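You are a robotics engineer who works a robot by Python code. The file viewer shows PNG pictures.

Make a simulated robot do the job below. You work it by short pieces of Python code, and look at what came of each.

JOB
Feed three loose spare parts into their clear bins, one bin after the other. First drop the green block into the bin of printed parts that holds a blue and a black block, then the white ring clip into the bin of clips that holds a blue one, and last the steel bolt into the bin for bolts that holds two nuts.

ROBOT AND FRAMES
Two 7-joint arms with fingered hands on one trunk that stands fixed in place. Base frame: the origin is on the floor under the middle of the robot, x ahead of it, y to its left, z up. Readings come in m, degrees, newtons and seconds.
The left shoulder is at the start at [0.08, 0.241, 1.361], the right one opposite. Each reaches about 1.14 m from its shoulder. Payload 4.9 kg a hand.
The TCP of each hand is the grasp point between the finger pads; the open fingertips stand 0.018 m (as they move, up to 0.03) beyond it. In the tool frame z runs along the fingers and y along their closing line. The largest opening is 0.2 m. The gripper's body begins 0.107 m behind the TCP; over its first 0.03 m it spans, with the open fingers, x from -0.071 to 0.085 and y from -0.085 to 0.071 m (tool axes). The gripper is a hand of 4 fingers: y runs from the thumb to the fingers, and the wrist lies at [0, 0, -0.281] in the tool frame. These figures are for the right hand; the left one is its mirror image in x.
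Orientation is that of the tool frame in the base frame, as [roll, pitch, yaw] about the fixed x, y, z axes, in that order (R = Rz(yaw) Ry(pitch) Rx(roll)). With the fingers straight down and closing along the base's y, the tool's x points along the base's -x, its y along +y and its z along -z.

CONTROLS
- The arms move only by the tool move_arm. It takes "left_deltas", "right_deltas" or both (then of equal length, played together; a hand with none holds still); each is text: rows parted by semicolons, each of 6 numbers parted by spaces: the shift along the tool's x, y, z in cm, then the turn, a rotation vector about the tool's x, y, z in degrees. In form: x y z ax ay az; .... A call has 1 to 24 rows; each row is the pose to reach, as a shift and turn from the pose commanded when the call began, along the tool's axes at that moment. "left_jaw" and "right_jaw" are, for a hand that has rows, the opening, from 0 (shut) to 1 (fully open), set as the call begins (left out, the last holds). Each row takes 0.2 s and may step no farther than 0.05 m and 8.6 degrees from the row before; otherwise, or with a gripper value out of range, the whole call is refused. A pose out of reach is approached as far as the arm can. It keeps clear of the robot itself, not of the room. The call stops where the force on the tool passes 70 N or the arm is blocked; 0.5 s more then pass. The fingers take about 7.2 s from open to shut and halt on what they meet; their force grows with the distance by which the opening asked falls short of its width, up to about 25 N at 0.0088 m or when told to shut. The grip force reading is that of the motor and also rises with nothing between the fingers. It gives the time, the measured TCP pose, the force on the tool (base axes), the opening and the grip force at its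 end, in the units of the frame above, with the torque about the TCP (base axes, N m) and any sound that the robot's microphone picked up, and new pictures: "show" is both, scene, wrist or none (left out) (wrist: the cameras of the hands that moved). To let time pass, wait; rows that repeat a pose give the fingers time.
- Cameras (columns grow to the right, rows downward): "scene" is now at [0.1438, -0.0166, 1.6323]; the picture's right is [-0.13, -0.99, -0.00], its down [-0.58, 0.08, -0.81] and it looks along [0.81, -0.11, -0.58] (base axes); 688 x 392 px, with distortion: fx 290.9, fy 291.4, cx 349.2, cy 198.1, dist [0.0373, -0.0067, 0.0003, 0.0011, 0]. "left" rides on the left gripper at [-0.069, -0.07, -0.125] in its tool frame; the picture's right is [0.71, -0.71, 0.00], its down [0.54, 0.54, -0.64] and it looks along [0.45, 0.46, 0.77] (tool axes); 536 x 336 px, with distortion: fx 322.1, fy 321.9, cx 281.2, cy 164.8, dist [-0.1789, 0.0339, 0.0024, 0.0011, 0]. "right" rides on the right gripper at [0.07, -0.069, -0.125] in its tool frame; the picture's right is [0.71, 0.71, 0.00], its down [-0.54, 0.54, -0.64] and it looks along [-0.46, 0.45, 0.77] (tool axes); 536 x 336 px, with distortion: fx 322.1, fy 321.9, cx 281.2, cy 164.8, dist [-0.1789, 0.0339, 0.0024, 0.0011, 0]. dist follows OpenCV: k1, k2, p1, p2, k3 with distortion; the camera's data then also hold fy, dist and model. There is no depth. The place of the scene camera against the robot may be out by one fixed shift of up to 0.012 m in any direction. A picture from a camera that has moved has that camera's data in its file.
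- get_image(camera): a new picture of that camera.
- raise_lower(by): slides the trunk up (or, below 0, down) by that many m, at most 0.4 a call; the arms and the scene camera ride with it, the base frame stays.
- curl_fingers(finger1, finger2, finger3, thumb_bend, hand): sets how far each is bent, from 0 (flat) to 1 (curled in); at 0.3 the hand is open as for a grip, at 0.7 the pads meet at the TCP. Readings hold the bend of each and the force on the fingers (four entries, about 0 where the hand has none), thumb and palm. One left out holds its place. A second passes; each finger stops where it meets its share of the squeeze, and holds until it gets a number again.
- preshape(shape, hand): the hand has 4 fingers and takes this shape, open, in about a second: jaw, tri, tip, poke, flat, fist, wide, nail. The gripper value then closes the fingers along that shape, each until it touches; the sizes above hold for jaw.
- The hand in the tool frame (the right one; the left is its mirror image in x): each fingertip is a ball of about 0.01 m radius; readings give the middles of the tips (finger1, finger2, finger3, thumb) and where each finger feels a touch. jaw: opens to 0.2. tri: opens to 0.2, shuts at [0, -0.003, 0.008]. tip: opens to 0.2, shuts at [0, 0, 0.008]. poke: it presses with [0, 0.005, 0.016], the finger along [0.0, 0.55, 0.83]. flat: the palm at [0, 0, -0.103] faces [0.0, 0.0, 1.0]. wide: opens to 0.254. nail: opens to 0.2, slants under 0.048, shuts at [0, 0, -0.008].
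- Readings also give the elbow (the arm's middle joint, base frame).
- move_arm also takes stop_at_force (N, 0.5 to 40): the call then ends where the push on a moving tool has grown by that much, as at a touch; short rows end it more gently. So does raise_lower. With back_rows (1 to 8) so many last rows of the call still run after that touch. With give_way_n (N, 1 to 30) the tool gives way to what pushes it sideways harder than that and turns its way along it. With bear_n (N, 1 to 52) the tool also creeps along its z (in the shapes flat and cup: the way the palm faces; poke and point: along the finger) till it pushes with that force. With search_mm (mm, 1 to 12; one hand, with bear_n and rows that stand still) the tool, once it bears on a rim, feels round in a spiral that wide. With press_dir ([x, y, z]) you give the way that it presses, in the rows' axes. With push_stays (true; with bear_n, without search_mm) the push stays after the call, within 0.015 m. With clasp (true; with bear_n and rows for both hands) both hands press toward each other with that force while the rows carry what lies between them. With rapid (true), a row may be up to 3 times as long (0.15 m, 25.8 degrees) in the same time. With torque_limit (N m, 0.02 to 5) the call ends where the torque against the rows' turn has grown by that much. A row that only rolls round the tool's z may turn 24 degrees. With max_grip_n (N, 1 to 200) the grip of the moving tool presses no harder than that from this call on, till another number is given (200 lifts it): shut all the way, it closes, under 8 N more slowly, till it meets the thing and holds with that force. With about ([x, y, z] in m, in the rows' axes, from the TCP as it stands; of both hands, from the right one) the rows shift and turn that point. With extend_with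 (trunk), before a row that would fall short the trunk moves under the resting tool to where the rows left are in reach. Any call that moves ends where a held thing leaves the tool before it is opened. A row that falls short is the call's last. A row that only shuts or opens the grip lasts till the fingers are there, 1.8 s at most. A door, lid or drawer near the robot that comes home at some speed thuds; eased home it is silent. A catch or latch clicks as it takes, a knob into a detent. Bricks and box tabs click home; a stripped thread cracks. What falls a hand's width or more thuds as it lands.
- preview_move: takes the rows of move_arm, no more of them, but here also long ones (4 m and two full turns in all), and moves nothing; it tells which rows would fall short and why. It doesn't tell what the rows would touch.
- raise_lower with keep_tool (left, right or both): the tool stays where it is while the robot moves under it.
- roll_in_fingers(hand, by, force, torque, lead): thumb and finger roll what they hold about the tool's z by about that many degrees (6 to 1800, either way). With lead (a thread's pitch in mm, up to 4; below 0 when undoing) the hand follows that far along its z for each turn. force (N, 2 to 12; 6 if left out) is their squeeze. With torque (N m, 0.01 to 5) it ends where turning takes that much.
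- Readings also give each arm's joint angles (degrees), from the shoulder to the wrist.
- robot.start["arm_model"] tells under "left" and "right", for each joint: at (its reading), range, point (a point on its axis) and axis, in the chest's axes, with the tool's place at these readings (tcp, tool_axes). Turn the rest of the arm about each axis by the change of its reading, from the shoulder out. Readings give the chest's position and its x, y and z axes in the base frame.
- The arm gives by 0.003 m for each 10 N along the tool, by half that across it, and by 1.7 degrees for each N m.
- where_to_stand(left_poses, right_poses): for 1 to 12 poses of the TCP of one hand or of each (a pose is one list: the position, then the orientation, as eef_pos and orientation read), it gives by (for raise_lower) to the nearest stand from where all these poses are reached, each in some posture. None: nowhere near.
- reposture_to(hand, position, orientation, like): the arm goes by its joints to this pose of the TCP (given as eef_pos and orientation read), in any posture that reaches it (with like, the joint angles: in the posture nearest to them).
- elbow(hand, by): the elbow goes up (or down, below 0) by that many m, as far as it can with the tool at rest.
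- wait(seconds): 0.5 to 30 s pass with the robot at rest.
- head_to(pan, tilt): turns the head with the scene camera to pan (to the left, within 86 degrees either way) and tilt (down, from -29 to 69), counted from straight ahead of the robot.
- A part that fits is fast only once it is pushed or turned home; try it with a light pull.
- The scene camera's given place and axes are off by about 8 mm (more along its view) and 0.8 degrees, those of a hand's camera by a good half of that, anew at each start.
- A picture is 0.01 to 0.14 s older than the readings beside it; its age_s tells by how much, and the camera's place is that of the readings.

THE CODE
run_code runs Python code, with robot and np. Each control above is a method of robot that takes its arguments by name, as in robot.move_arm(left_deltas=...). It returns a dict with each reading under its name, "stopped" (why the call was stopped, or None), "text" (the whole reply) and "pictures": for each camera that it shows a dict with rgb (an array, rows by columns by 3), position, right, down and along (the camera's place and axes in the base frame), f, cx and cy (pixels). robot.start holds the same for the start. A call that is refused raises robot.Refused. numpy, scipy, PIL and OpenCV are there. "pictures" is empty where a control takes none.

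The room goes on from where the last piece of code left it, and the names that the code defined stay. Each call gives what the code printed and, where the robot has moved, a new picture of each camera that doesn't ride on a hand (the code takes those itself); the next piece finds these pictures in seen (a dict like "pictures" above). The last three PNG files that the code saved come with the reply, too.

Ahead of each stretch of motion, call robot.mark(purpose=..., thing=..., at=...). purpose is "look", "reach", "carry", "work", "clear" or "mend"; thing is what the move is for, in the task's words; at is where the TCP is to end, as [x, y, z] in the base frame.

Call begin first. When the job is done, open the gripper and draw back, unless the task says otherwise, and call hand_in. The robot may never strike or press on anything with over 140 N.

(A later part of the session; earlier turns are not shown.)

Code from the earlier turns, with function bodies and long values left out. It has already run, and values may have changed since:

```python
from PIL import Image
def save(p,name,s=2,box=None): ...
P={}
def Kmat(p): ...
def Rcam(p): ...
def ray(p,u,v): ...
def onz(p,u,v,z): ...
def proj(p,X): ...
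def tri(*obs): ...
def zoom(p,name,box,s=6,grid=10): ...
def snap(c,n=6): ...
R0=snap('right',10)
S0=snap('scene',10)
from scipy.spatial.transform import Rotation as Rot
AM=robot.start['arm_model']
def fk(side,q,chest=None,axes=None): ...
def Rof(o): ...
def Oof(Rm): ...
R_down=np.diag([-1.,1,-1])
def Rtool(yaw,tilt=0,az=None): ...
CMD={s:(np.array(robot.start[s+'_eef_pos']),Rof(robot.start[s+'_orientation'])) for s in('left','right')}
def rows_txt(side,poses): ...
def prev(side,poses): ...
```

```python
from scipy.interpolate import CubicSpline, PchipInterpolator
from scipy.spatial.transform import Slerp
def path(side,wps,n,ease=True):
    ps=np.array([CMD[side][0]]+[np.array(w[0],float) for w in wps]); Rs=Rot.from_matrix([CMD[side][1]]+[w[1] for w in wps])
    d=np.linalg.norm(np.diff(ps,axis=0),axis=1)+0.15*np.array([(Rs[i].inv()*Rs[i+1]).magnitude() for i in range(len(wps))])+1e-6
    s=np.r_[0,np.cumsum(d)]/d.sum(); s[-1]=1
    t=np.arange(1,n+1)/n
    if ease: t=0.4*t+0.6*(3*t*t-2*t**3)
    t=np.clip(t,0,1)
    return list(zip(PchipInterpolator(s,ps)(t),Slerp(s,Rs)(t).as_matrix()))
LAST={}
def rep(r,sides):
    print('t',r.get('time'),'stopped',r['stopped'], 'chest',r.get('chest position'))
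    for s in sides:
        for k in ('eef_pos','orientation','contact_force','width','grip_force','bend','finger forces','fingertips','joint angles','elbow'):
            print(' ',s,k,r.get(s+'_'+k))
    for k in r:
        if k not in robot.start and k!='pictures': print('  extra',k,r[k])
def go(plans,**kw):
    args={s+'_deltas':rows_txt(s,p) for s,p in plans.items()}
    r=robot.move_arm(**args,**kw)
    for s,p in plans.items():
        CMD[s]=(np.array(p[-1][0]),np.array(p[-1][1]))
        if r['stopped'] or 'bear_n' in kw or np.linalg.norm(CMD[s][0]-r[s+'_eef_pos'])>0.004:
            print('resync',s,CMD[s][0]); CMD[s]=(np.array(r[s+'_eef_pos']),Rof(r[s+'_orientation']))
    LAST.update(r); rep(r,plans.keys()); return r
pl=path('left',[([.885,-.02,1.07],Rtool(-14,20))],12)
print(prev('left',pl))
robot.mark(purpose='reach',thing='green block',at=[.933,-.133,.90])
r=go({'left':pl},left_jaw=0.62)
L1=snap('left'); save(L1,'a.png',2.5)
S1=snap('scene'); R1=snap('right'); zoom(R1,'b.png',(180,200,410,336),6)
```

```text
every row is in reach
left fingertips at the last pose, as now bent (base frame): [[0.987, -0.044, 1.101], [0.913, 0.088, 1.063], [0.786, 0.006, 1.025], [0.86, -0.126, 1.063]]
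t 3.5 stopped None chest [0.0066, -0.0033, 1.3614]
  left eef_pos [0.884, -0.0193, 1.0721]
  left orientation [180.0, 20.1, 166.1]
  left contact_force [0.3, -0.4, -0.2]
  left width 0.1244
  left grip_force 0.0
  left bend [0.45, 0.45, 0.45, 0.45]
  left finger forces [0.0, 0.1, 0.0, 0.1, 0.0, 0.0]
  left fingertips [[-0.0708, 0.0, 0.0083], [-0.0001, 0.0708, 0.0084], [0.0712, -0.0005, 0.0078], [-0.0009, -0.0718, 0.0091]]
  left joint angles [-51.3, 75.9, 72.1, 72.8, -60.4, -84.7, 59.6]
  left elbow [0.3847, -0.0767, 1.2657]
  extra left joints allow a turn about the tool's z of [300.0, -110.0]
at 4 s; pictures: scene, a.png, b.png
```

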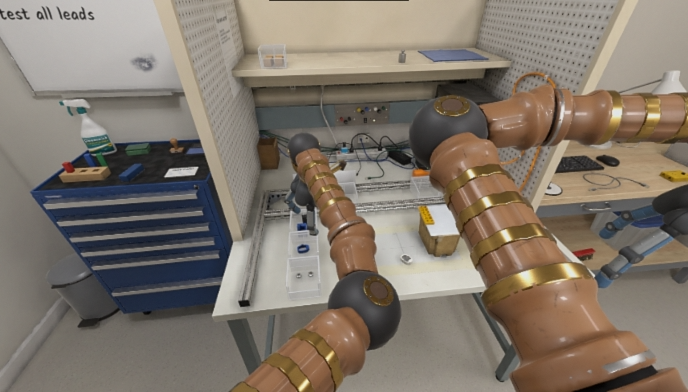

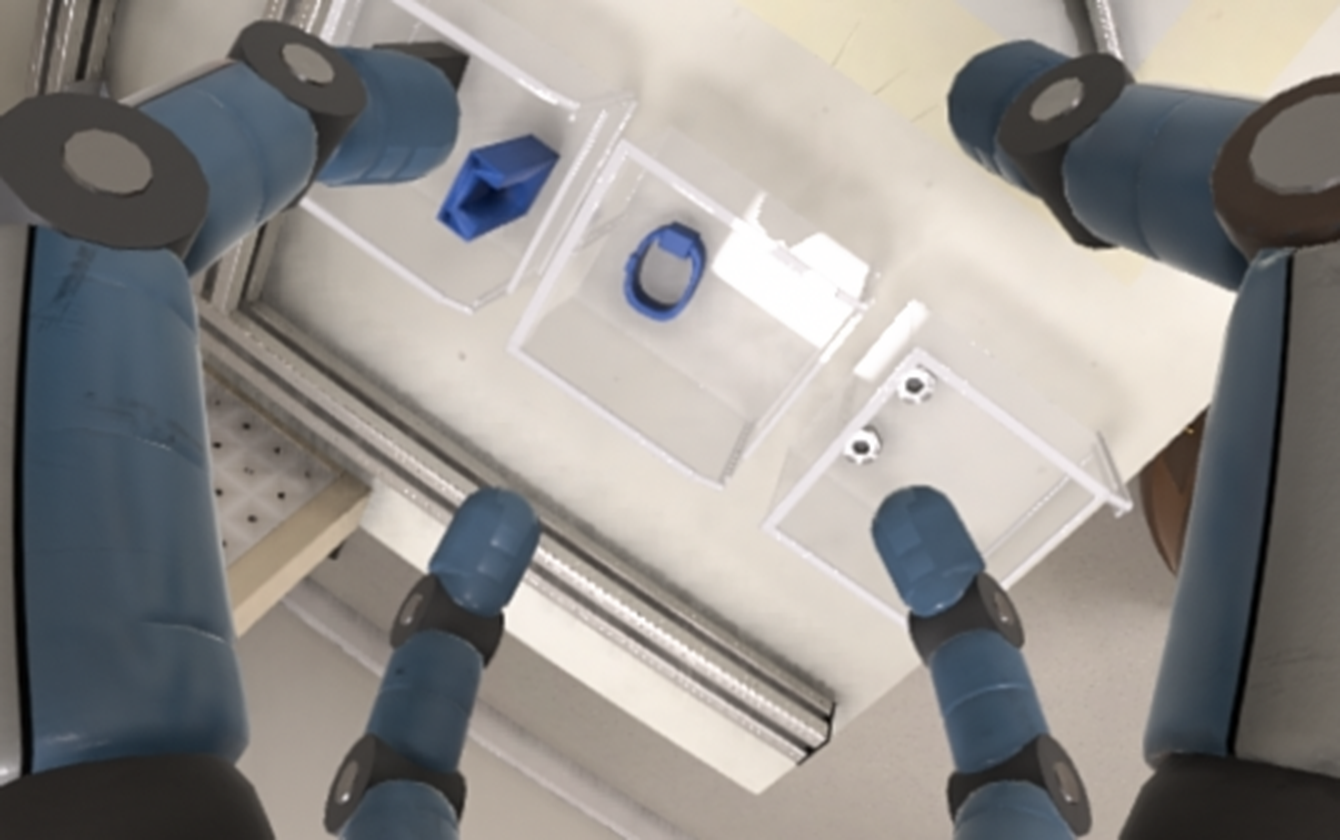

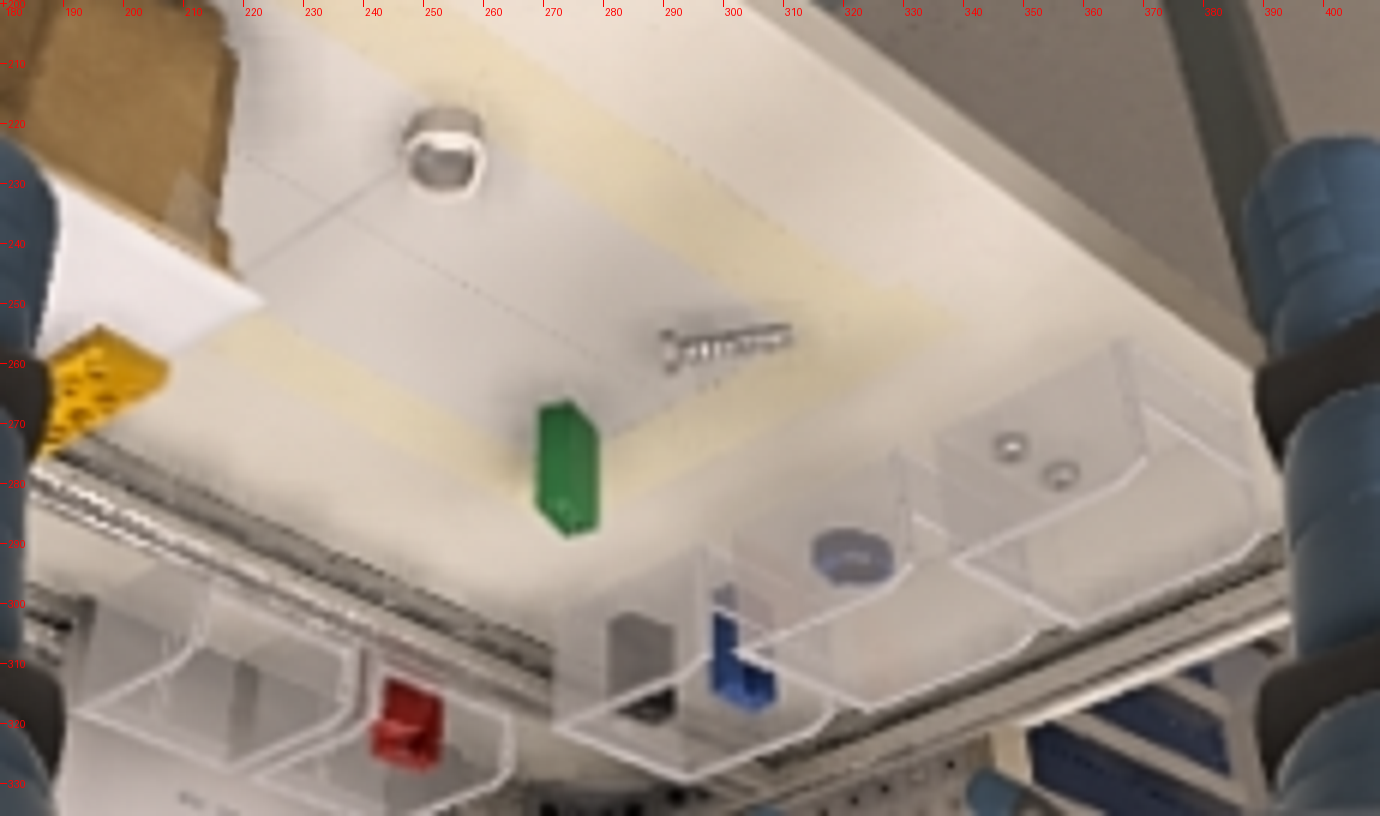

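```python
def px(u,v,s=2.5): return ((u+.5)/s-.5,(v+.5)/s-.5)
for n,l,rr in [('nut1',(915,385),(348,274)),('nut2',(862,447),(356.2,278.5)),('ring',(664,274),(321.5,293.5)),
   ('clip BR',(624,143),(301,308)),('clip BL',(511,346),(324,318)),('clip FL',(720,485),(349,308)),
   ('bolt BR',(918,353),(337.5,293)),('bolt BL',(765,526),(359,304)),('bolt FR',(1120,510),(367.5,279.5)),
   ('blk FL',(470,309),(315.5,321)),('blk FR',(575,105),(292.5,312.5)),('table corner',(757,795),None),
   ('blue top BL',(437,217),(305.3,318.3)),('blue top FL',(467,241),(309.3,316)),('blue top BR',(470,151),(298,314.5)),('blue base FR',(560,155),(302,296.5)),('blue base BR',(531,134),(298.2,298.8))]:
    if rr: print(n,tri((L1,*px(*l)),(R1,*rr)))
    else: print(n,tri((L1,*px(*l)),(P['left'],274.3,102.5)))
print('black base FR',onz(L1,*px(470,57),.863),'FL?',onz(L1,*px(458,90),.863))
zoom(L1,'a.png',(100,0,280,140),7,10)
zoom(S1,'b.png',(260,170,350,300),8,10)
```

```text
nut1 (array([0.7964, 0.0269, 0.8658]), [0.0024, 0.0024])
nut2 (array([0.7956, 0.068 , 0.8649]), [0.0019, 0.0019])
ring (array([0.9191, 0.0533, 0.8705]), [0.0029, 0.0029])
clip BR (array([ 0.9537, -0.0043,  0.9258]), [0.0014, 0.0014])
clip BL (array([0.9521, 0.0978, 0.9263]), [0.0029, 0.0029])
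clip FL (array([0.8476, 0.0881, 0.9334]), [0.001, 0.001])
bolt BR (array([ 0.8197, -0.0045,  0.9281]), [0.0023, 0.0023])
bolt BL (array([0.8193, 0.0976, 0.9273]), [0.0028, 0.0028])
bolt FR (array([ 0.719 , -0.0057,  0.9305]), [0.0009, 0.0009])
blk FL (array([0.9755, 0.0884, 0.9321]), [0.0001, 0.0001])
blk FR (array([ 0.9773, -0.0105,  0.9339]), [0.0023, 0.0023])
table corner (array([0.6896, 0.3133, 0.8639]), [0.0016, 0.0016])
blue top BL (array([1.0088, 0.073 , 0.917 ]), [0.004, 0.004])
blue top FL (array([0.9938, 0.0761, 0.9129]), [0.0036, 0.0036])
blue top BR (array([1.0091, 0.0399, 0.9146]), [0.0037, 0.0037])
blue base FR (array([0.9903, 0.0399, 0.8594]), [0.0048, 0.0048])
blue base BR (array([1.0062, 0.0385, 0.8624]), [0.0051, 0.0051])
black base FR [1.0539 0.0205 0.863 ] FL? [1.0523 0.0373 0.863 ]
at 4 s; pictures: a.png, b.png
```

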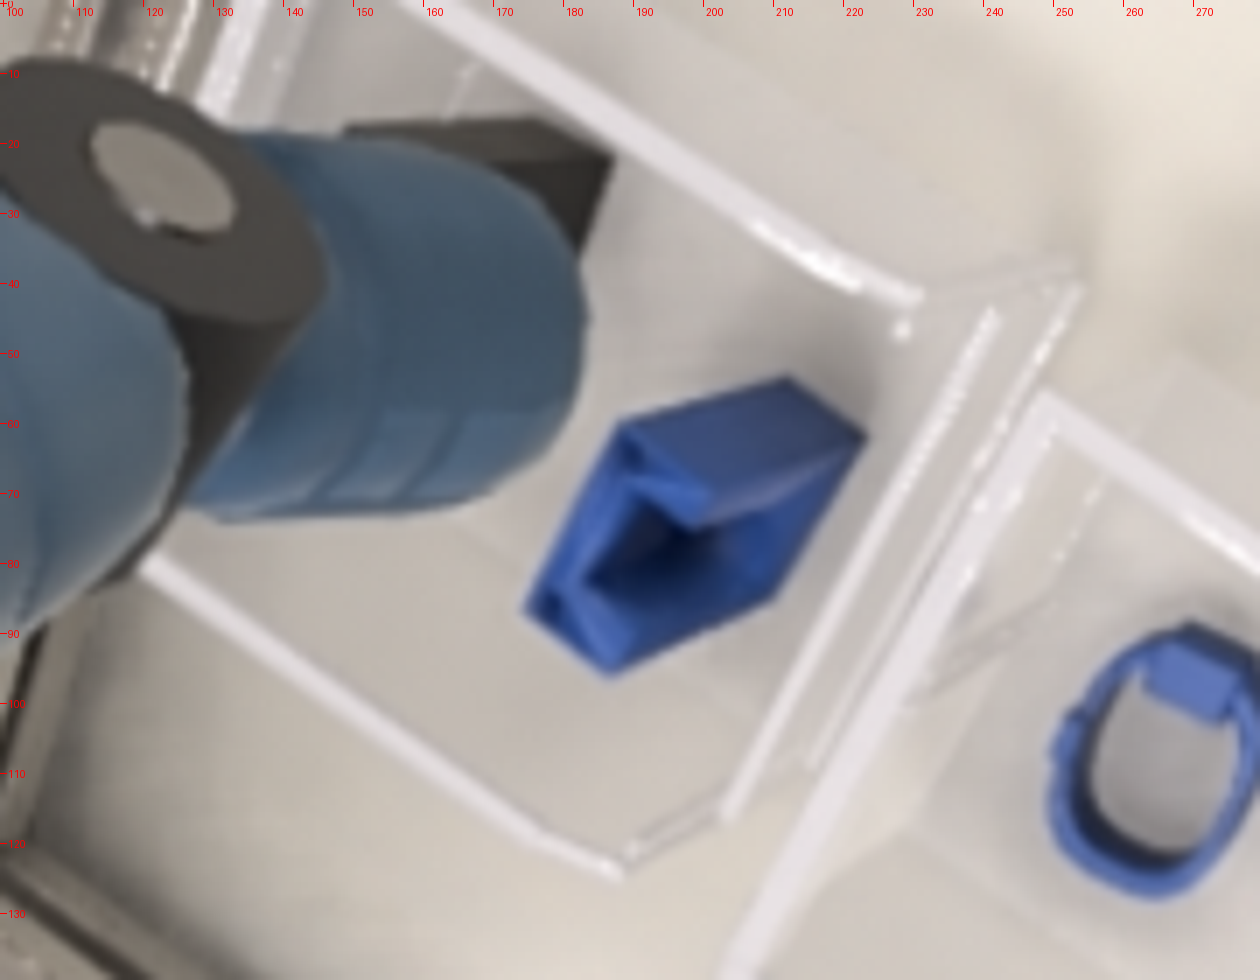

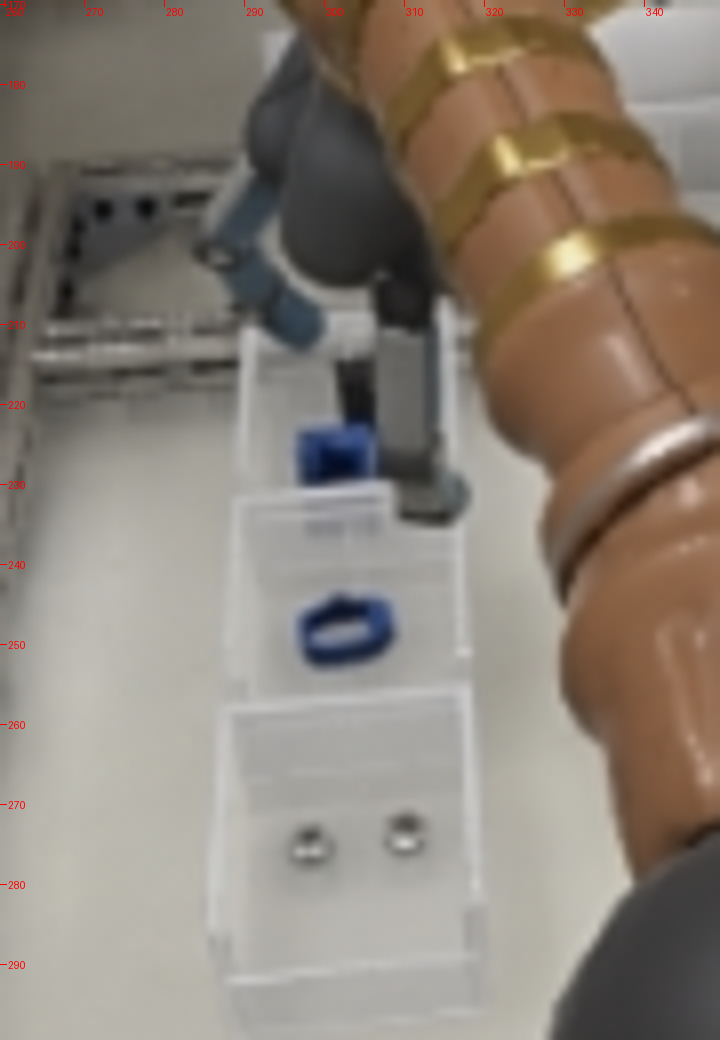

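```python
Rg=Rtool(-19,25); zt=Rg[:,2]
pinch=np.array([.933,-.133,.899]); tcp=pinch-0.008*zt
pl=path('left',[(tcp-0.115*zt+[0,.015,0],Rtool(-18,24)),(tcp-0.06*zt,Rg)],13)
print(prev('left',pl))
r=go({'left':pl},left_jaw=0.3)
L2=snap('left'); save(L2,'a.png',2.5)
R2=snap('right'); zoom(R2,'b.png',(200,220,380,336),7)
print(proj(L2,[[.9195,-.1448,.859],[.93,-.1152,.859],[.9447,-.1219,.91],[.9364,-.1498,.91],[.9304,-.1151,.91],[.9195,-.1448,.91]])*2.5)
```

```text
every row is in reach
left fingertips at the last pose, as now bent (base frame): [[0.969, -0.144, 0.984], [0.931, -0.056, 0.954], [0.847, -0.102, 0.924], [0.885, -0.191, 0.953]]
t 6.7 stopped None chest [0.0057, -0.0031, 1.3619]
  left eef_pos [0.9054, -0.1214, 0.9615]
  left orientation [-179.9, 25.0, 161.0]
  left contact_force [0.4, -0.6, -0.1]
  left width 0.06
  left grip_force 0.1
  left bend [0.58, 0.58, 0.58, 0.58]
  left finger forces [0.0, 0.0, 0.1, 0.0, 0.0, 0.0]
  left fingertips [[-0.039, -0.0008, 0.0083], [-0.0002, 0.0391, 0.0081], [0.0397, -0.0002, 0.0077], [-0.0001, -0.04, 0.0082]]
  left joint angles [-51.9, 69.6, 73.4, 59.1, -54.0, -69.7, 66.0]
  left elbow [0.3711, -0.0667, 1.2202]
  extra left joints allow a turn about the tool's z of [260.0, -110.0]
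[[795.1638 188.8635]
 [720.5354 251.882 ]
 [630.8354 235.1074]
 [707.0533 156.7641]
 [664.9241 285.3748]
 [755.2124 209.4733]]
at 7 s; pictures: scene, a.png, b.png
```

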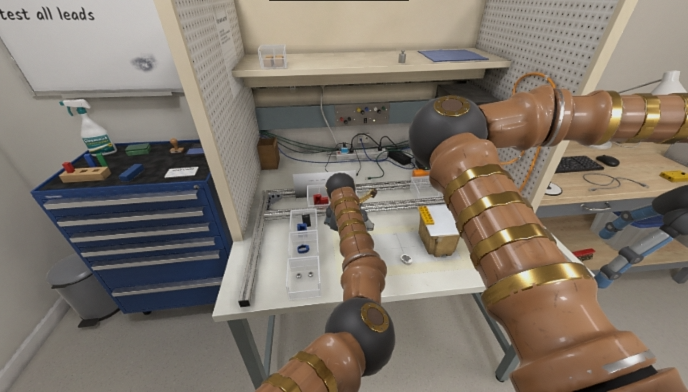

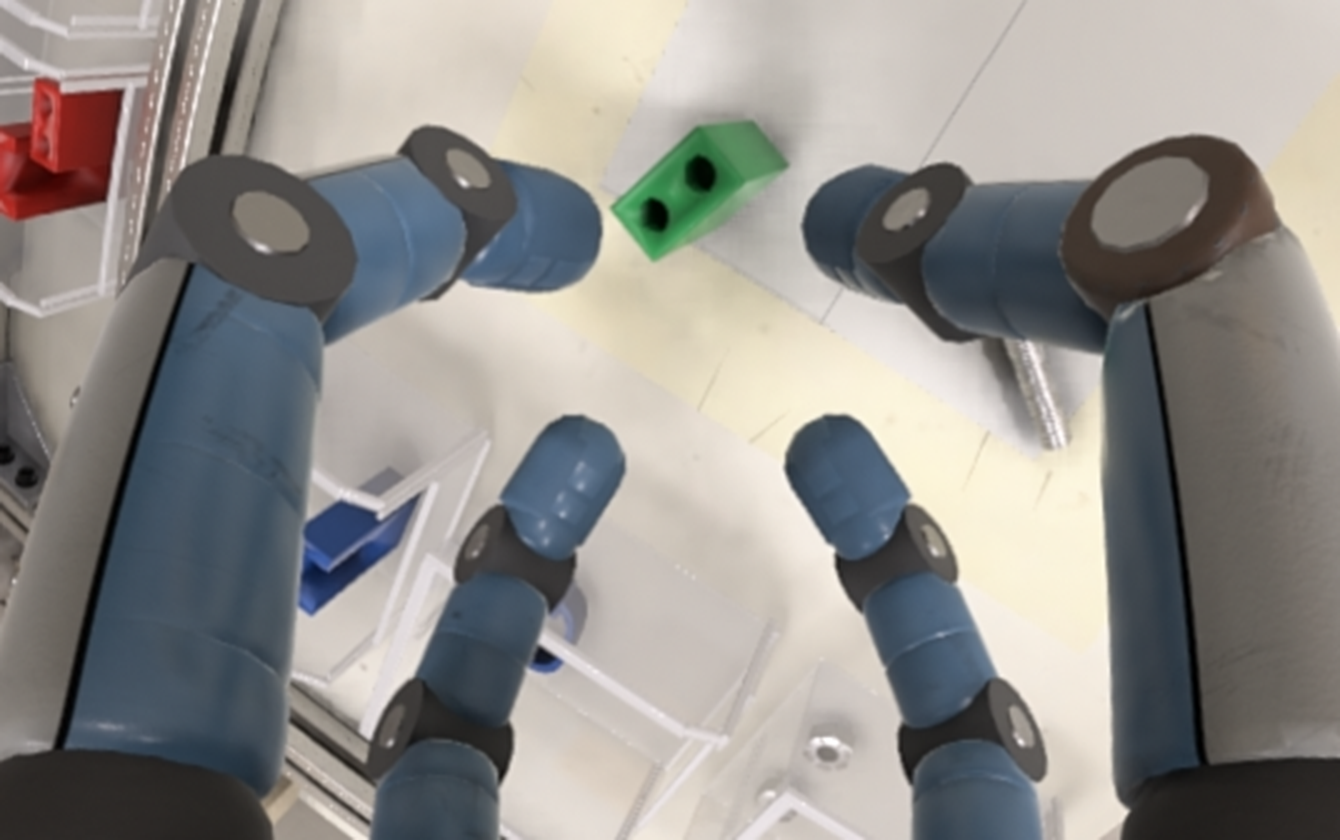

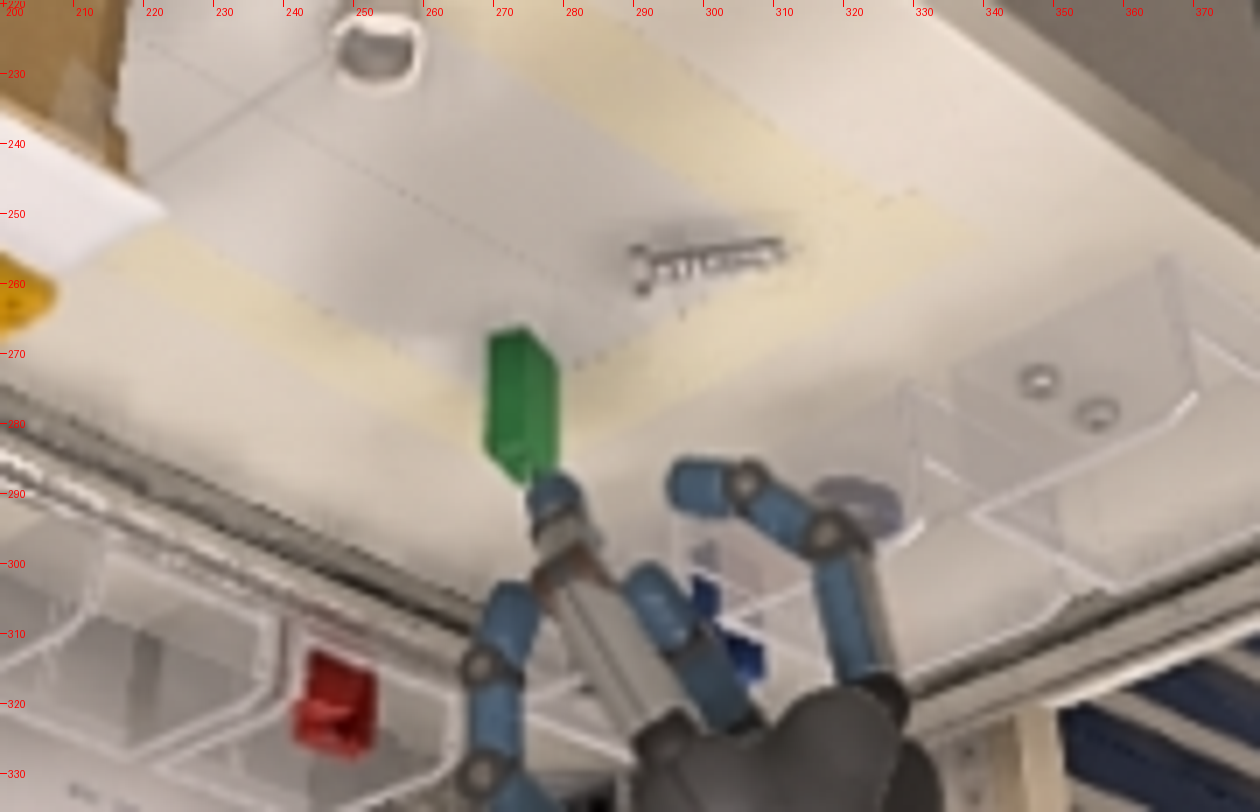

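```python
from PIL import ImageDraw
def tipsW(r,s): return np.array(r[s+'_eef_pos'])+np.array(r[s+'_fingertips'])@Rof(r[s+'_orientation']).T
def overlay(p,name,pts=(),balls=(),s=2.5,rad=0.01):
    im=Image.fromarray(p['rgb']); im=im.resize((int(im.width*s),int(im.height*s)),Image.LANCZOS); d=ImageDraw.Draw(im)
    for X in pts:
        u,v=(proj(p,X)[0]+.5)*s; d.line([u-5,v,u+5,v],fill='red'); d.line([u,v-5,u,v+5],fill='red')
    for X in balls:
        w=np.array(X)-p['position']; w/=np.linalg.norm(w); a=np.cross(w,p['right']); a/=np.linalg.norm(a); b=np.cross(w,a)
        c=[X+rad*(a*np.cos(t)+b*np.sin(t)) for t in np.linspace(0,2*np.pi,40)]
        d.line([tuple(x) for x in (proj(p,c)+.5)*s],fill='yellow')
    im.save(name)
r2=r; T2=tipsW(r,'left'); S2=snap('scene')
overlay(L2,'a.png',balls=T2)
print(proj(R2,T2))
zoom(S2,'b.png',(260,170,350,300),8,10)
zoom(L2,'c.png',(230,35,330,115),12,5)
```

```text
[[270.8727 307.0849]
 [289.3901 304.8052]
 [295.5417 290.1428]
 [276.2577 292.2612]]
at 7 s; pictures: a.png, b.png, c.png
```

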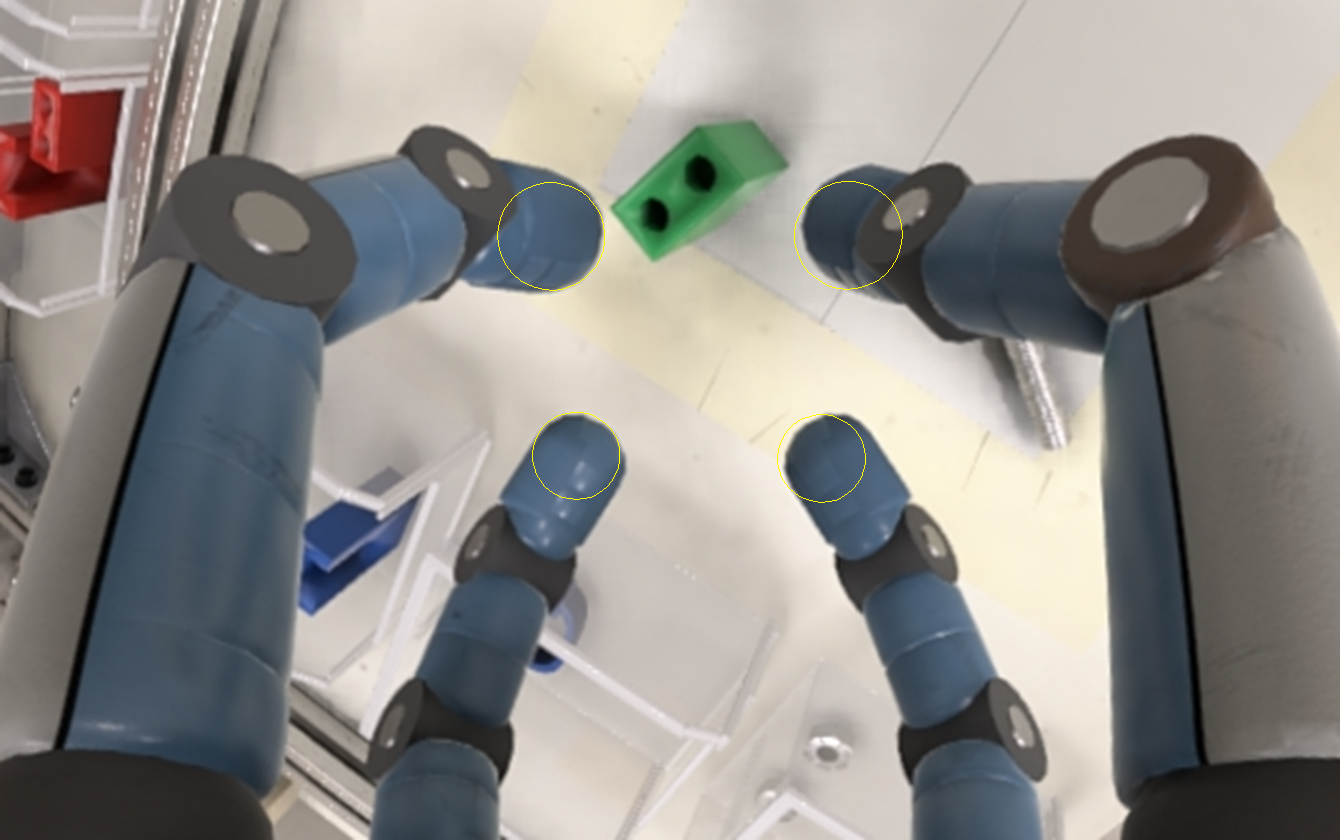

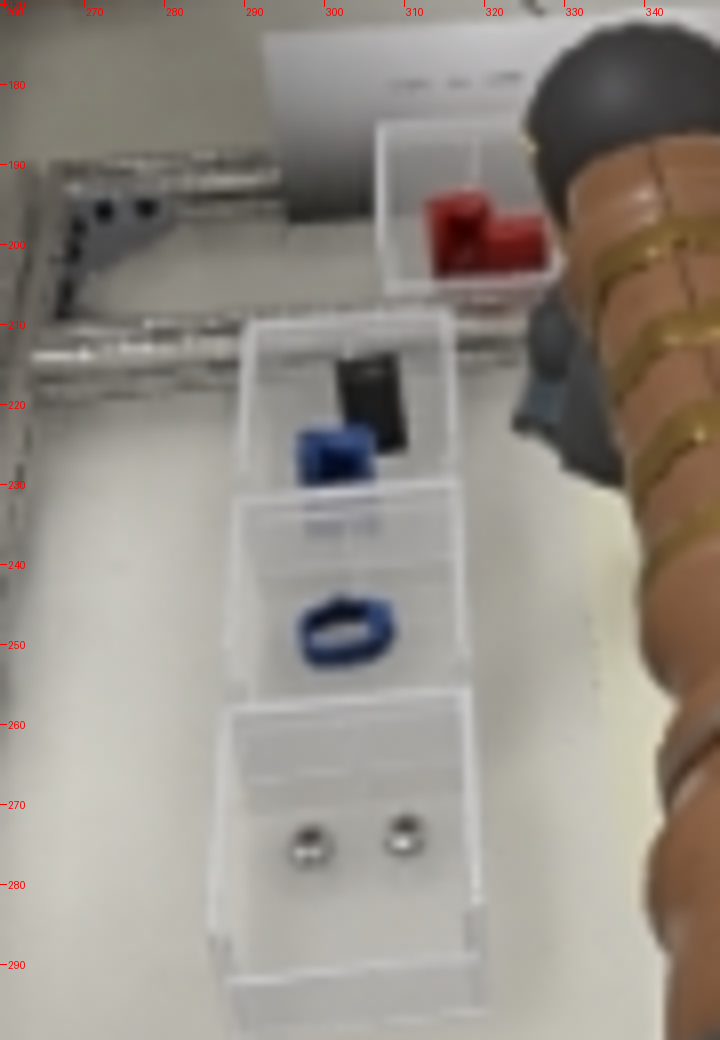

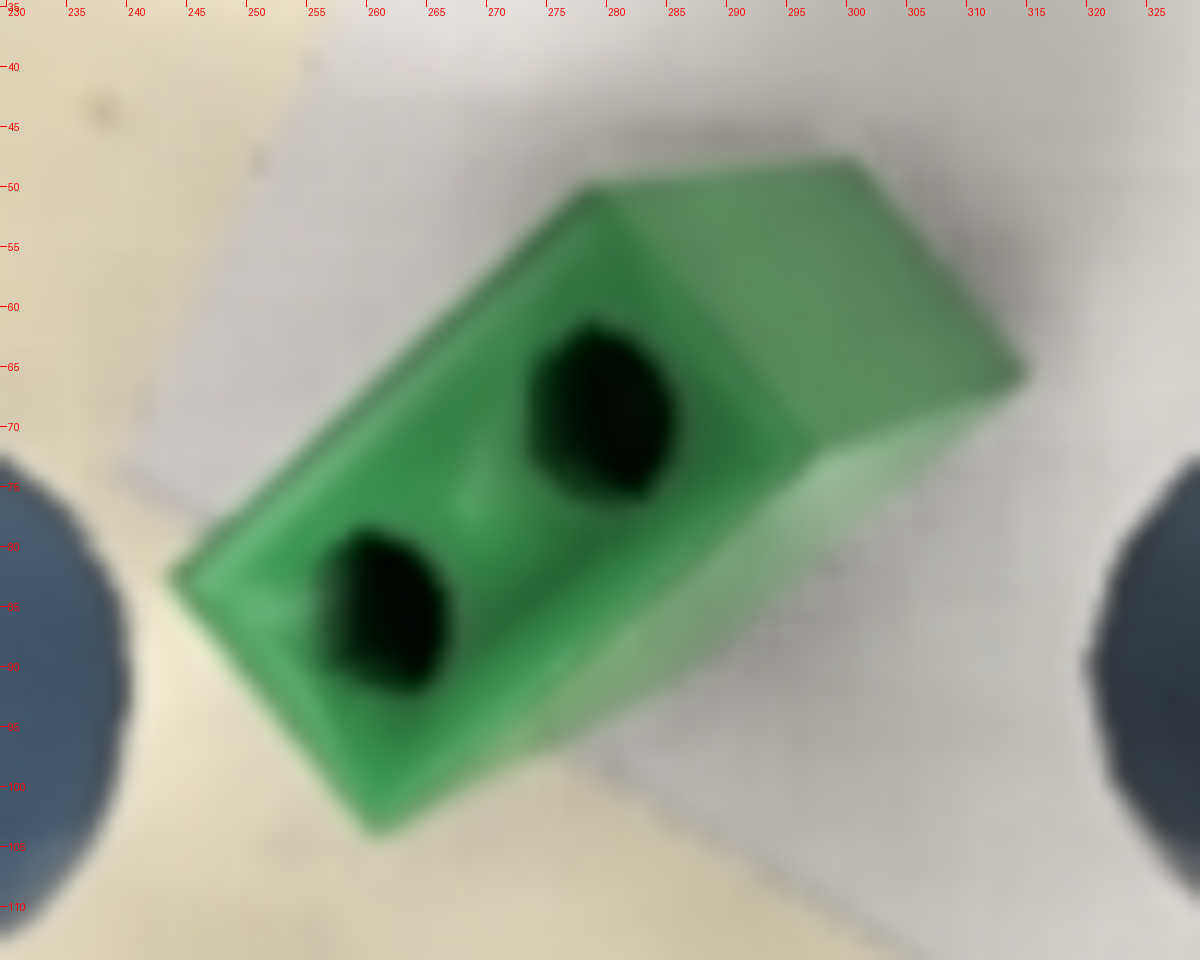

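```python
from scipy.optimize import least_squares
def corr(p,x):
    q=dict(p); Rm=Rcam(p); q['position']=np.array(p['position'])+Rm@x[:3]; Rn=Rm@Rot.from_rotvec(x[3:6]).as_matrix()
    q['right'],q['down'],q['along']=Rn.T; return q
L0=P['left']
OBS={
 'gBL':[('left',L2,243,82.7),('right',R0,273.8,289.3),('scene',S0,348.8,230.2)],
 'gBR':[('left',L2,278.3,49.3),('right',R0,268.6,283.5),('scene',S0,356.6,231.6)],
 'gFL':[('left',L2,261,104.7),('right',R0,279.3,287.8),('scene',S0,347.5,233)],
 'gFR':[('left',L2,297.7,72.5),('right',R0,274.3,282.3)],
 'gbFR':[('left',L2,315.5,65.7),('right',R0,274.5,266),('scene',S0,355.8,244.7)],
 'gbBR':[('left',L2,300.7,47.5),('right',R0,269,267.3)],
 'nut1':[('left',L1,*px(915,385)),('left',L2,*px(829,749)),('right',R1,348,274),('scene',S2,310.1,273.8)],
 'nut2':[('left',L1,*px(862,447)),('right',R1,356.2,278.5),('scene',S2,298.2,275.2)],
 'clipBR':[('left',L1,249.3,57.5),('left',L2,*px(433,558)),('right',R1,301.5,308),('scene',S2,316.3,230.2)],
 'clipBL':[('left',L1,*px(513,346)),('right',R1,324,317.8),('scene',S2,289.2,232)],
 'boltBR':[('left',L1,*px(918,354)),('left',L2,*px(790,797)),('right',R1,338,293),('scene',S2,317.6,256)],
 'boltBL':[('left',L1,*px(767,526)),('right',R1,359,304),('scene',S2,287.5,258.3)],
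 'blkBL':[('left',L1,119,80),('right',R1,294,329.3),('scene',S2,290.5,209.8)],
 'blkBR':[('right',R1,272,320.5),('scene',S2,315.6,208.5)],
 'blueBR':[('left',L1,188,59.7),('right',R1,298,314.5),('scene',S2,305.5,222.5)],
 'blueBL':[('left',L1,174,86.3),('right',R1,305.3,318.3),('scene',S2,296.5,223)],
 'blueFL':[('left',L1,186.8,96.5),('left',L2,*px(310,616)),('right',R1,309.3,316)],
 'bluebBR':[('left',L1,212,53),('left',L2,*px(390,466)),('right',R1,298.2,298.8)],
 'blackbFR':[('left',L1,187.5,22.3),('right',R1,284.3,301.3),('scene',S2,310.4,226)],
 'blackBR':[('left',L1,148.5,17.5),('scene',S2,309.2,213.7)],
 'corner':[('left',L1,*px(757,795)),('left',L0,274.3,102.5),('scene',S0,212.5,315.3)],
 'bolttip':[('left',L2,*px(1056,446)),('right',R0,311.3,255.3),('scene',S0,352.8,267.3)],
}
KNOWN=[('left',L2,T2[0],*px(549,234),1.2),('left',L2,T2[3],*px(858,226),1.2),('left',L2,T2[1],*px(579,459),1.2),('left',L2,T2[2],*px(830,458),1.2),
       ('right',R2,T2[0],273,306,.7),('right',R2,T2[1],292,303.5,.7),('right',R2,T2[2],298.8,289,.7),('right',R2,T2[3],278.8,290.8,.7)]
CI={'left':0,'right':1,'scene':2}
def BA():
    names=list(OBS); X0=np.array([tri(*[o[1:] for o in OBS[n]])[0] for n in names])
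    def res(x):
        c=x[:18].reshape(3,6); X=x[18:].reshape(-1,3); out=[]
        for n,Xi in zip(names,X):
            for cam,p,u,v in OBS[n]: out+=list((proj(corr(p,c[CI[cam]]),Xi)[0]-[u,v])/0.6)
        for cam,p,Xi,u,v,sg in KNOWN: out+=list((proj(corr(p,c[CI[cam]]),Xi)[0]-[u,v])/sg)
        for i,(a,b) in enumerate([(.003,.006),(.004,.007),(.008,.01)]): out+=list(c[i,:3]/a)+list(c[i,3:]/b)
        return np.array(out)
    s=least_squares(res,np.r_[np.zeros(18),X0.ravel()],loss='soft_l1',x_scale=0.003)
    print('rms',np.sqrt(np.mean(s.fun**2))); C=s.x[:18].reshape(3,6); print(C)
    return C,dict(zip(names,s.x[18:].reshape(-1,3)))
C,X=BA()
for n in X: print(n,X[n])
print('green top centre',np.mean([X[k] for k in('gBL','gBR','gFL','gFR')],0))
d=X['gBL']-X['gBR']+X['gFL']-X['gFR']; print(np.linalg.norm(d)/2,np.degrees(np.arctan2(d[1],d[0]))-90, np.linalg.norm(X['gBL']-X['gFL']),np.linalg.norm(X['gBR']-X['gFR']))
```

```text
rms 0.6728815797908325
[[-0.0008  0.0005  0.0033  0.0031 -0.0028  0.0067]
 [-0.0017  0.0009 -0.0013 -0.0012 -0.0058 -0.0002]
 [ 0.0023 -0.0063 -0.0132  0.0025 -0.0001 -0.0022]]
gBL [ 0.9531 -0.1253  0.913 ]
gBR [ 0.9429 -0.1543  0.9108]
gFL [ 0.9363 -0.119   0.9129]
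gFR [ 0.9255 -0.1484  0.9119]
gbFR [ 0.9254 -0.149   0.8607]
gbBR [ 0.9418 -0.1551  0.8607]
nut1 [0.8012 0.0259 0.868 ]
nut2 [0.8003 0.0659 0.8686]
clipBR [ 0.9543 -0.0046  0.9274]
clipBL [0.9536 0.0927 0.9293]
boltBR [ 0.8228 -0.0044  0.9285]
boltBL [0.8235 0.0936 0.9299]
blkBL [1.0661 0.0916 0.9353]
blkBR [ 1.0822 -0.0072  0.9289]
blueBR [1.0102 0.0351 0.9188]
blueBL [1.0114 0.0684 0.9202]
blueFL [0.995  0.071  0.9176]
bluebBR [1.0104 0.0351 0.8623]
blackbFR [1.0541 0.0202 0.8631]
blackBR [1.0711 0.022  0.9156]
corner [0.6922 0.3147 0.8625]
bolttip [ 0.8127 -0.1216  0.8661]
green top centre [ 0.9395 -0.1367  0.9121]
0.03106567141043455 -19.712713127360516 0.017993244105934968 0.01837486187851265
at 7 s; pictures: none, as the robot has not moved
```

```python
Rg=Rtool(-19.7,25); zt=Rg[:,2]
pinch=np.array([.9392,-.1365,.9015]); tcp=pinch-0.008*zt
robot.mark(purpose='reach',thing='green block',at=tcp.tolist())
pl=path('left',[(tcp,Rg)],7)
print(prev('left',pl))
r=go({'left':pl},left_jaw=0.24)
L3=snap('left'); save(L3,'a.png',2)
R3=snap('right'); zoom(R3,'b.png',(220,240,340,336),9)
```

```text
every row is in reach
left fingertips at the last pose, as now bent (base frame): [[0.972, -0.147, 0.919], [0.952, -0.098, 0.902], [0.905, -0.123, 0.885], [0.925, -0.172, 0.902]]
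t 8.6 stopped None chest [0.0062, -0.0029, 1.3619]
  left eef_pos [0.936, -0.1325, 0.9089]
  left orientation [179.7, 25.1, 160.4]
  left contact_force [-0.1, -0.1, 0.1]
  left width 0.0485
  left grip_force 0.1
  left bend [0.61, 0.61, 0.61, 0.6]
  left finger forces [0.0, 0.1, 0.0, 0.1, 0.0, 0.1]
  left fingertips [[-0.0326, -0.0005, 0.0078], [-0.0003, 0.033, 0.0085], [0.033, 0.0011, 0.0087], [-0.0003, -0.0344, 0.0089]]
  left joint angles [-44.0, 68.9, 71.2, 42.2, -55.1, -61.8, 72.9]
  left elbow [0.4101, -0.0249, 1.2113]
  extra left joints allow a turn about the tool's z of [260.0, -100.0]
at 9 s; pictures: scene, a.png, b.png
```

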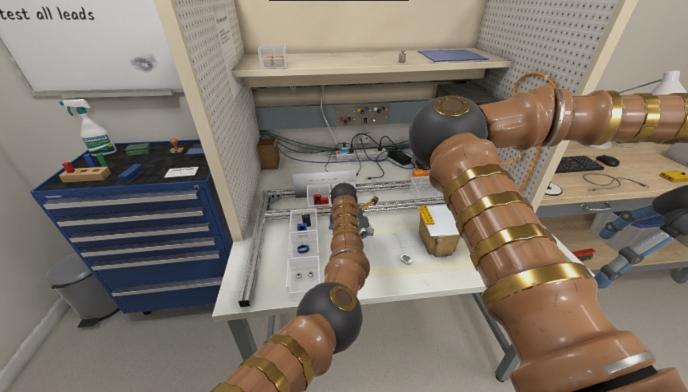

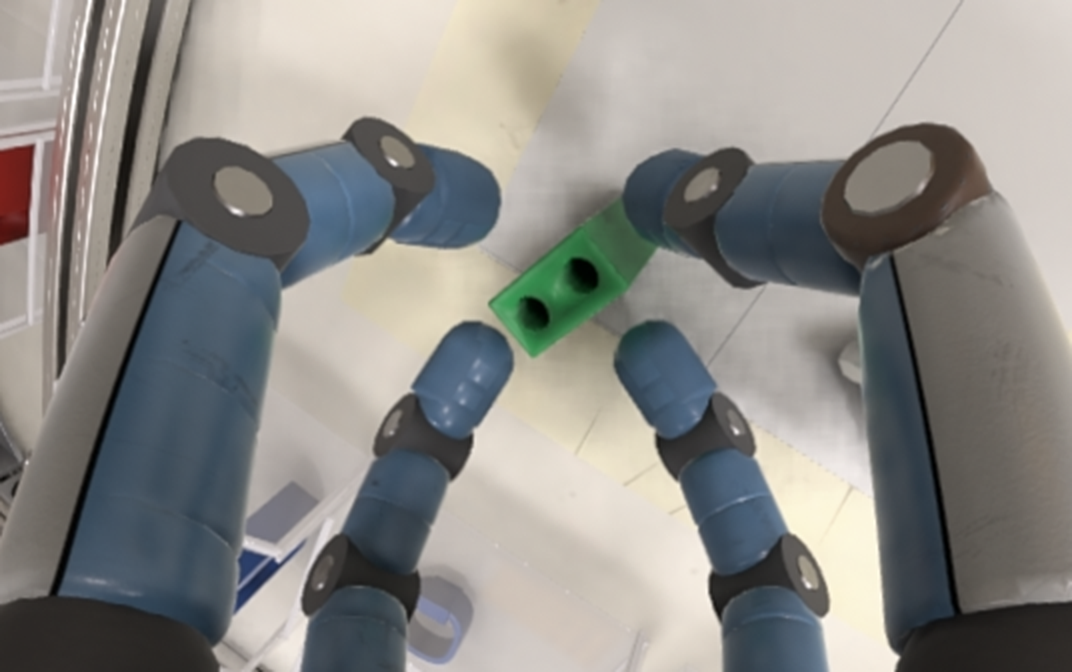

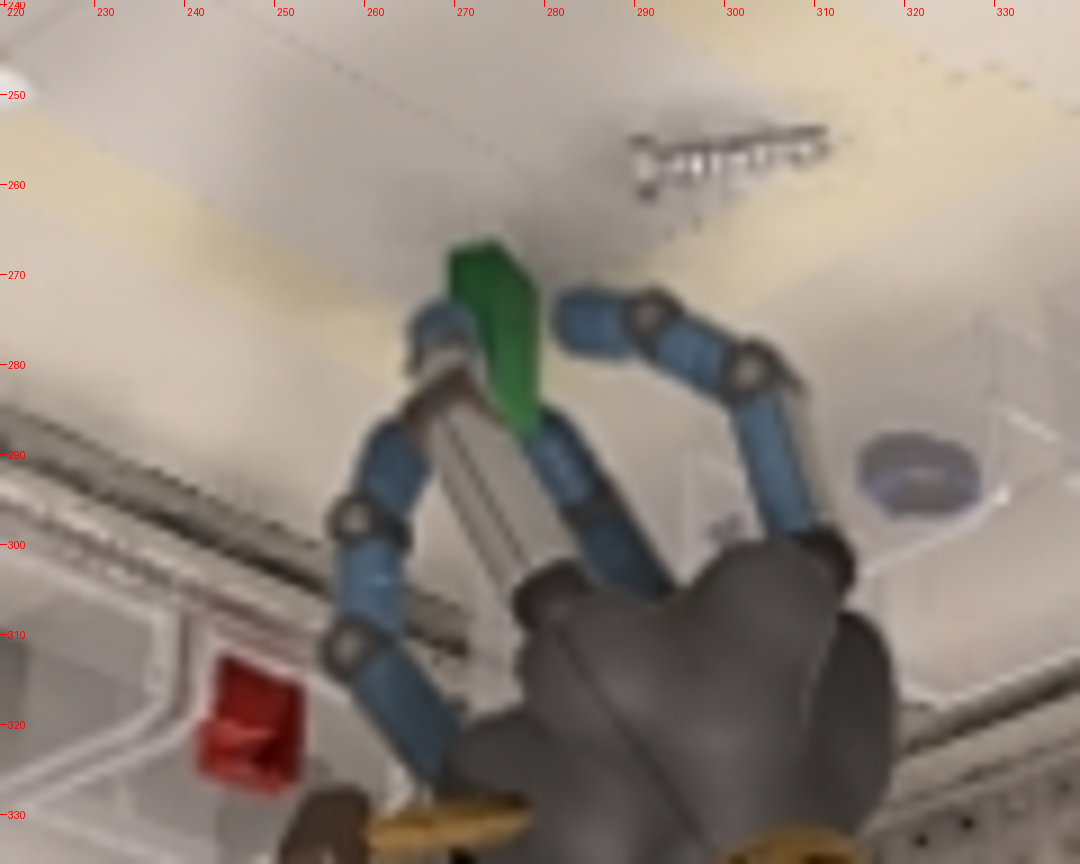

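```python
Lc=corr(L3,C[0]); cs=np.array([onz(Lc,*px(u,v,2),.912) for u,v in [(489,305),(583,223),(629,284),(534,358)]])
T3=tipsW(r,'left'); print(cs.mean(0),(T3[1]+T3[3])/2)
if np.linalg.norm((cs.mean(0)-(T3[1]+T3[3])/2)[:2])<0.003:
    r=go({'left':[CMD['left']]},left_jaw=0.118)
    print(r['text'])
    L4=snap('left'); save(L4,'a.png',2)
    R4=snap('right'); zoom(R4,'b.png',(220,240,340,336),9)
```

```text
[ 0.9399 -0.1355  0.912 ] [ 0.9395 -0.1344  0.9011]
t 10.0 stopped None chest [0.0061, -0.003, 1.3619]
  left eef_pos [0.936, -0.1327, 0.9085]
  left orientation [179.9, 25.0, 160.5]
  left contact_force [-0.7, 0.3, -1.0]
  left width 0.0303
  left grip_force 19.1
  left bend [0.69, 0.65, 0.69, 0.64]
  left finger forces [11.8, 17.3, 11.2, 0.0, 17.5, 0.0]
  left fingertips [[-0.0163, -0.0002, 0.0038], [0.0001, 0.0236, 0.007], [0.0158, 0.0001, 0.0042], [-0.0001, -0.0219, 0.0072]]
  left joint angles [-44.0, 68.9, 71.2, 42.2, -55.1, -61.7, 72.9]
  left elbow [0.4123, -0.0241, 1.2137]
  extra left_mean force [0.03, 0.15, 0.1]
  extra left_touch [[-0.01, 0.0003, 0.0015], [-0.0006, 0.0165, 0.0069], [0.0104, -0.0001, 0.0067], [-0.0007, -0.0159, 0.0068]]
  extra right_mean force [-0.04, 0.11, -0.04]
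  extra left joints allow a turn about the tool's z of [260.0, -100.0]
time: 10.0
left_eef_pos: [0.936, -0.1327, 0.9085]
left_orientation: [179.9, 25.0, 160.5]
left_contact_force: [-0.7, 0.3, -1.0]
left_mean force: [0.03, 0.15, 0.1]
left_moment: [-0.02, -0.01, 0.03]
left_width: 0.0303
left_grip_force: 19.1
left_shape: jaw
left_bend: [0.69, 0.65, 0.69, 0.64]
left_finger forces: [11.8, 17.3, 11.2, 0.0, 17.5, 0.0]
left_fingertips: [[-0.0163, -0.0002, 0.0038], [0.0001, 0.0236, 0.007], [0.0158, 0.0001, 0.0042], [-0.0001, -0.0219, 0.0072]]
left_touch: [[-0.01, 0.0003, 0.0015], [-0.0006, 0.0165, 0.0069], [0.0104, -0.0001, 0.0067], [-0.0007, -0.0159, 0.0068]]
left_joint angles: [-44.0, 68.9, 71.2, 42.2, -55.1, -61.7, 72.9]
left_elbow: [0.4123, -0.0241, 1.2137]
right_eef_pos: [0.4213, -0.6184, 1.2289]
right_orientation: [179.9, -0.1, -180.0]
right_contact_force: [-0.2, 0.7, -0.9]
right_mean force: [-0.04, 0.11, -0.04]
right_moment: [0.01, 0.01, 0.01]
right_width: 0.1999
right_grip_force: 0.0
right_shape: jaw
right_bend: [0.3, 0.3, 0.3, 0.3]
right_finger forces: [0.0, 0.1, 0.0, 0.1, 0.0, 0.0]
right_fingertips: [[0.1091, 0.0004, 0.0082], [0.0, 0.1088, 0.0081], [-0.1094, -0.0009, 0.0084], [0.0, -0.1102, 0.0084]]
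right_joint angles: [-8.9, 104.0, 79.1, 116.3, 72.8, 93.3, -19.3]
right_elbow: [0.5152, -0.215, 1.476]
left joints allow a turn about the tool's z of: [260.0, -100.0]
trunk travel left (down, up): [-0.379, 0.461]
chest position: [0.0061, -0.003, 1.3619]
chest axes: [[1.0, 0.0, -0.0052], [0.0, 1.0, 0.0023], [0.0052, -0.0023, 1.0]]
head pan, tilt: [-7.6, 35.2]
at 10 s; pictures: scene, a.png, b.png
```

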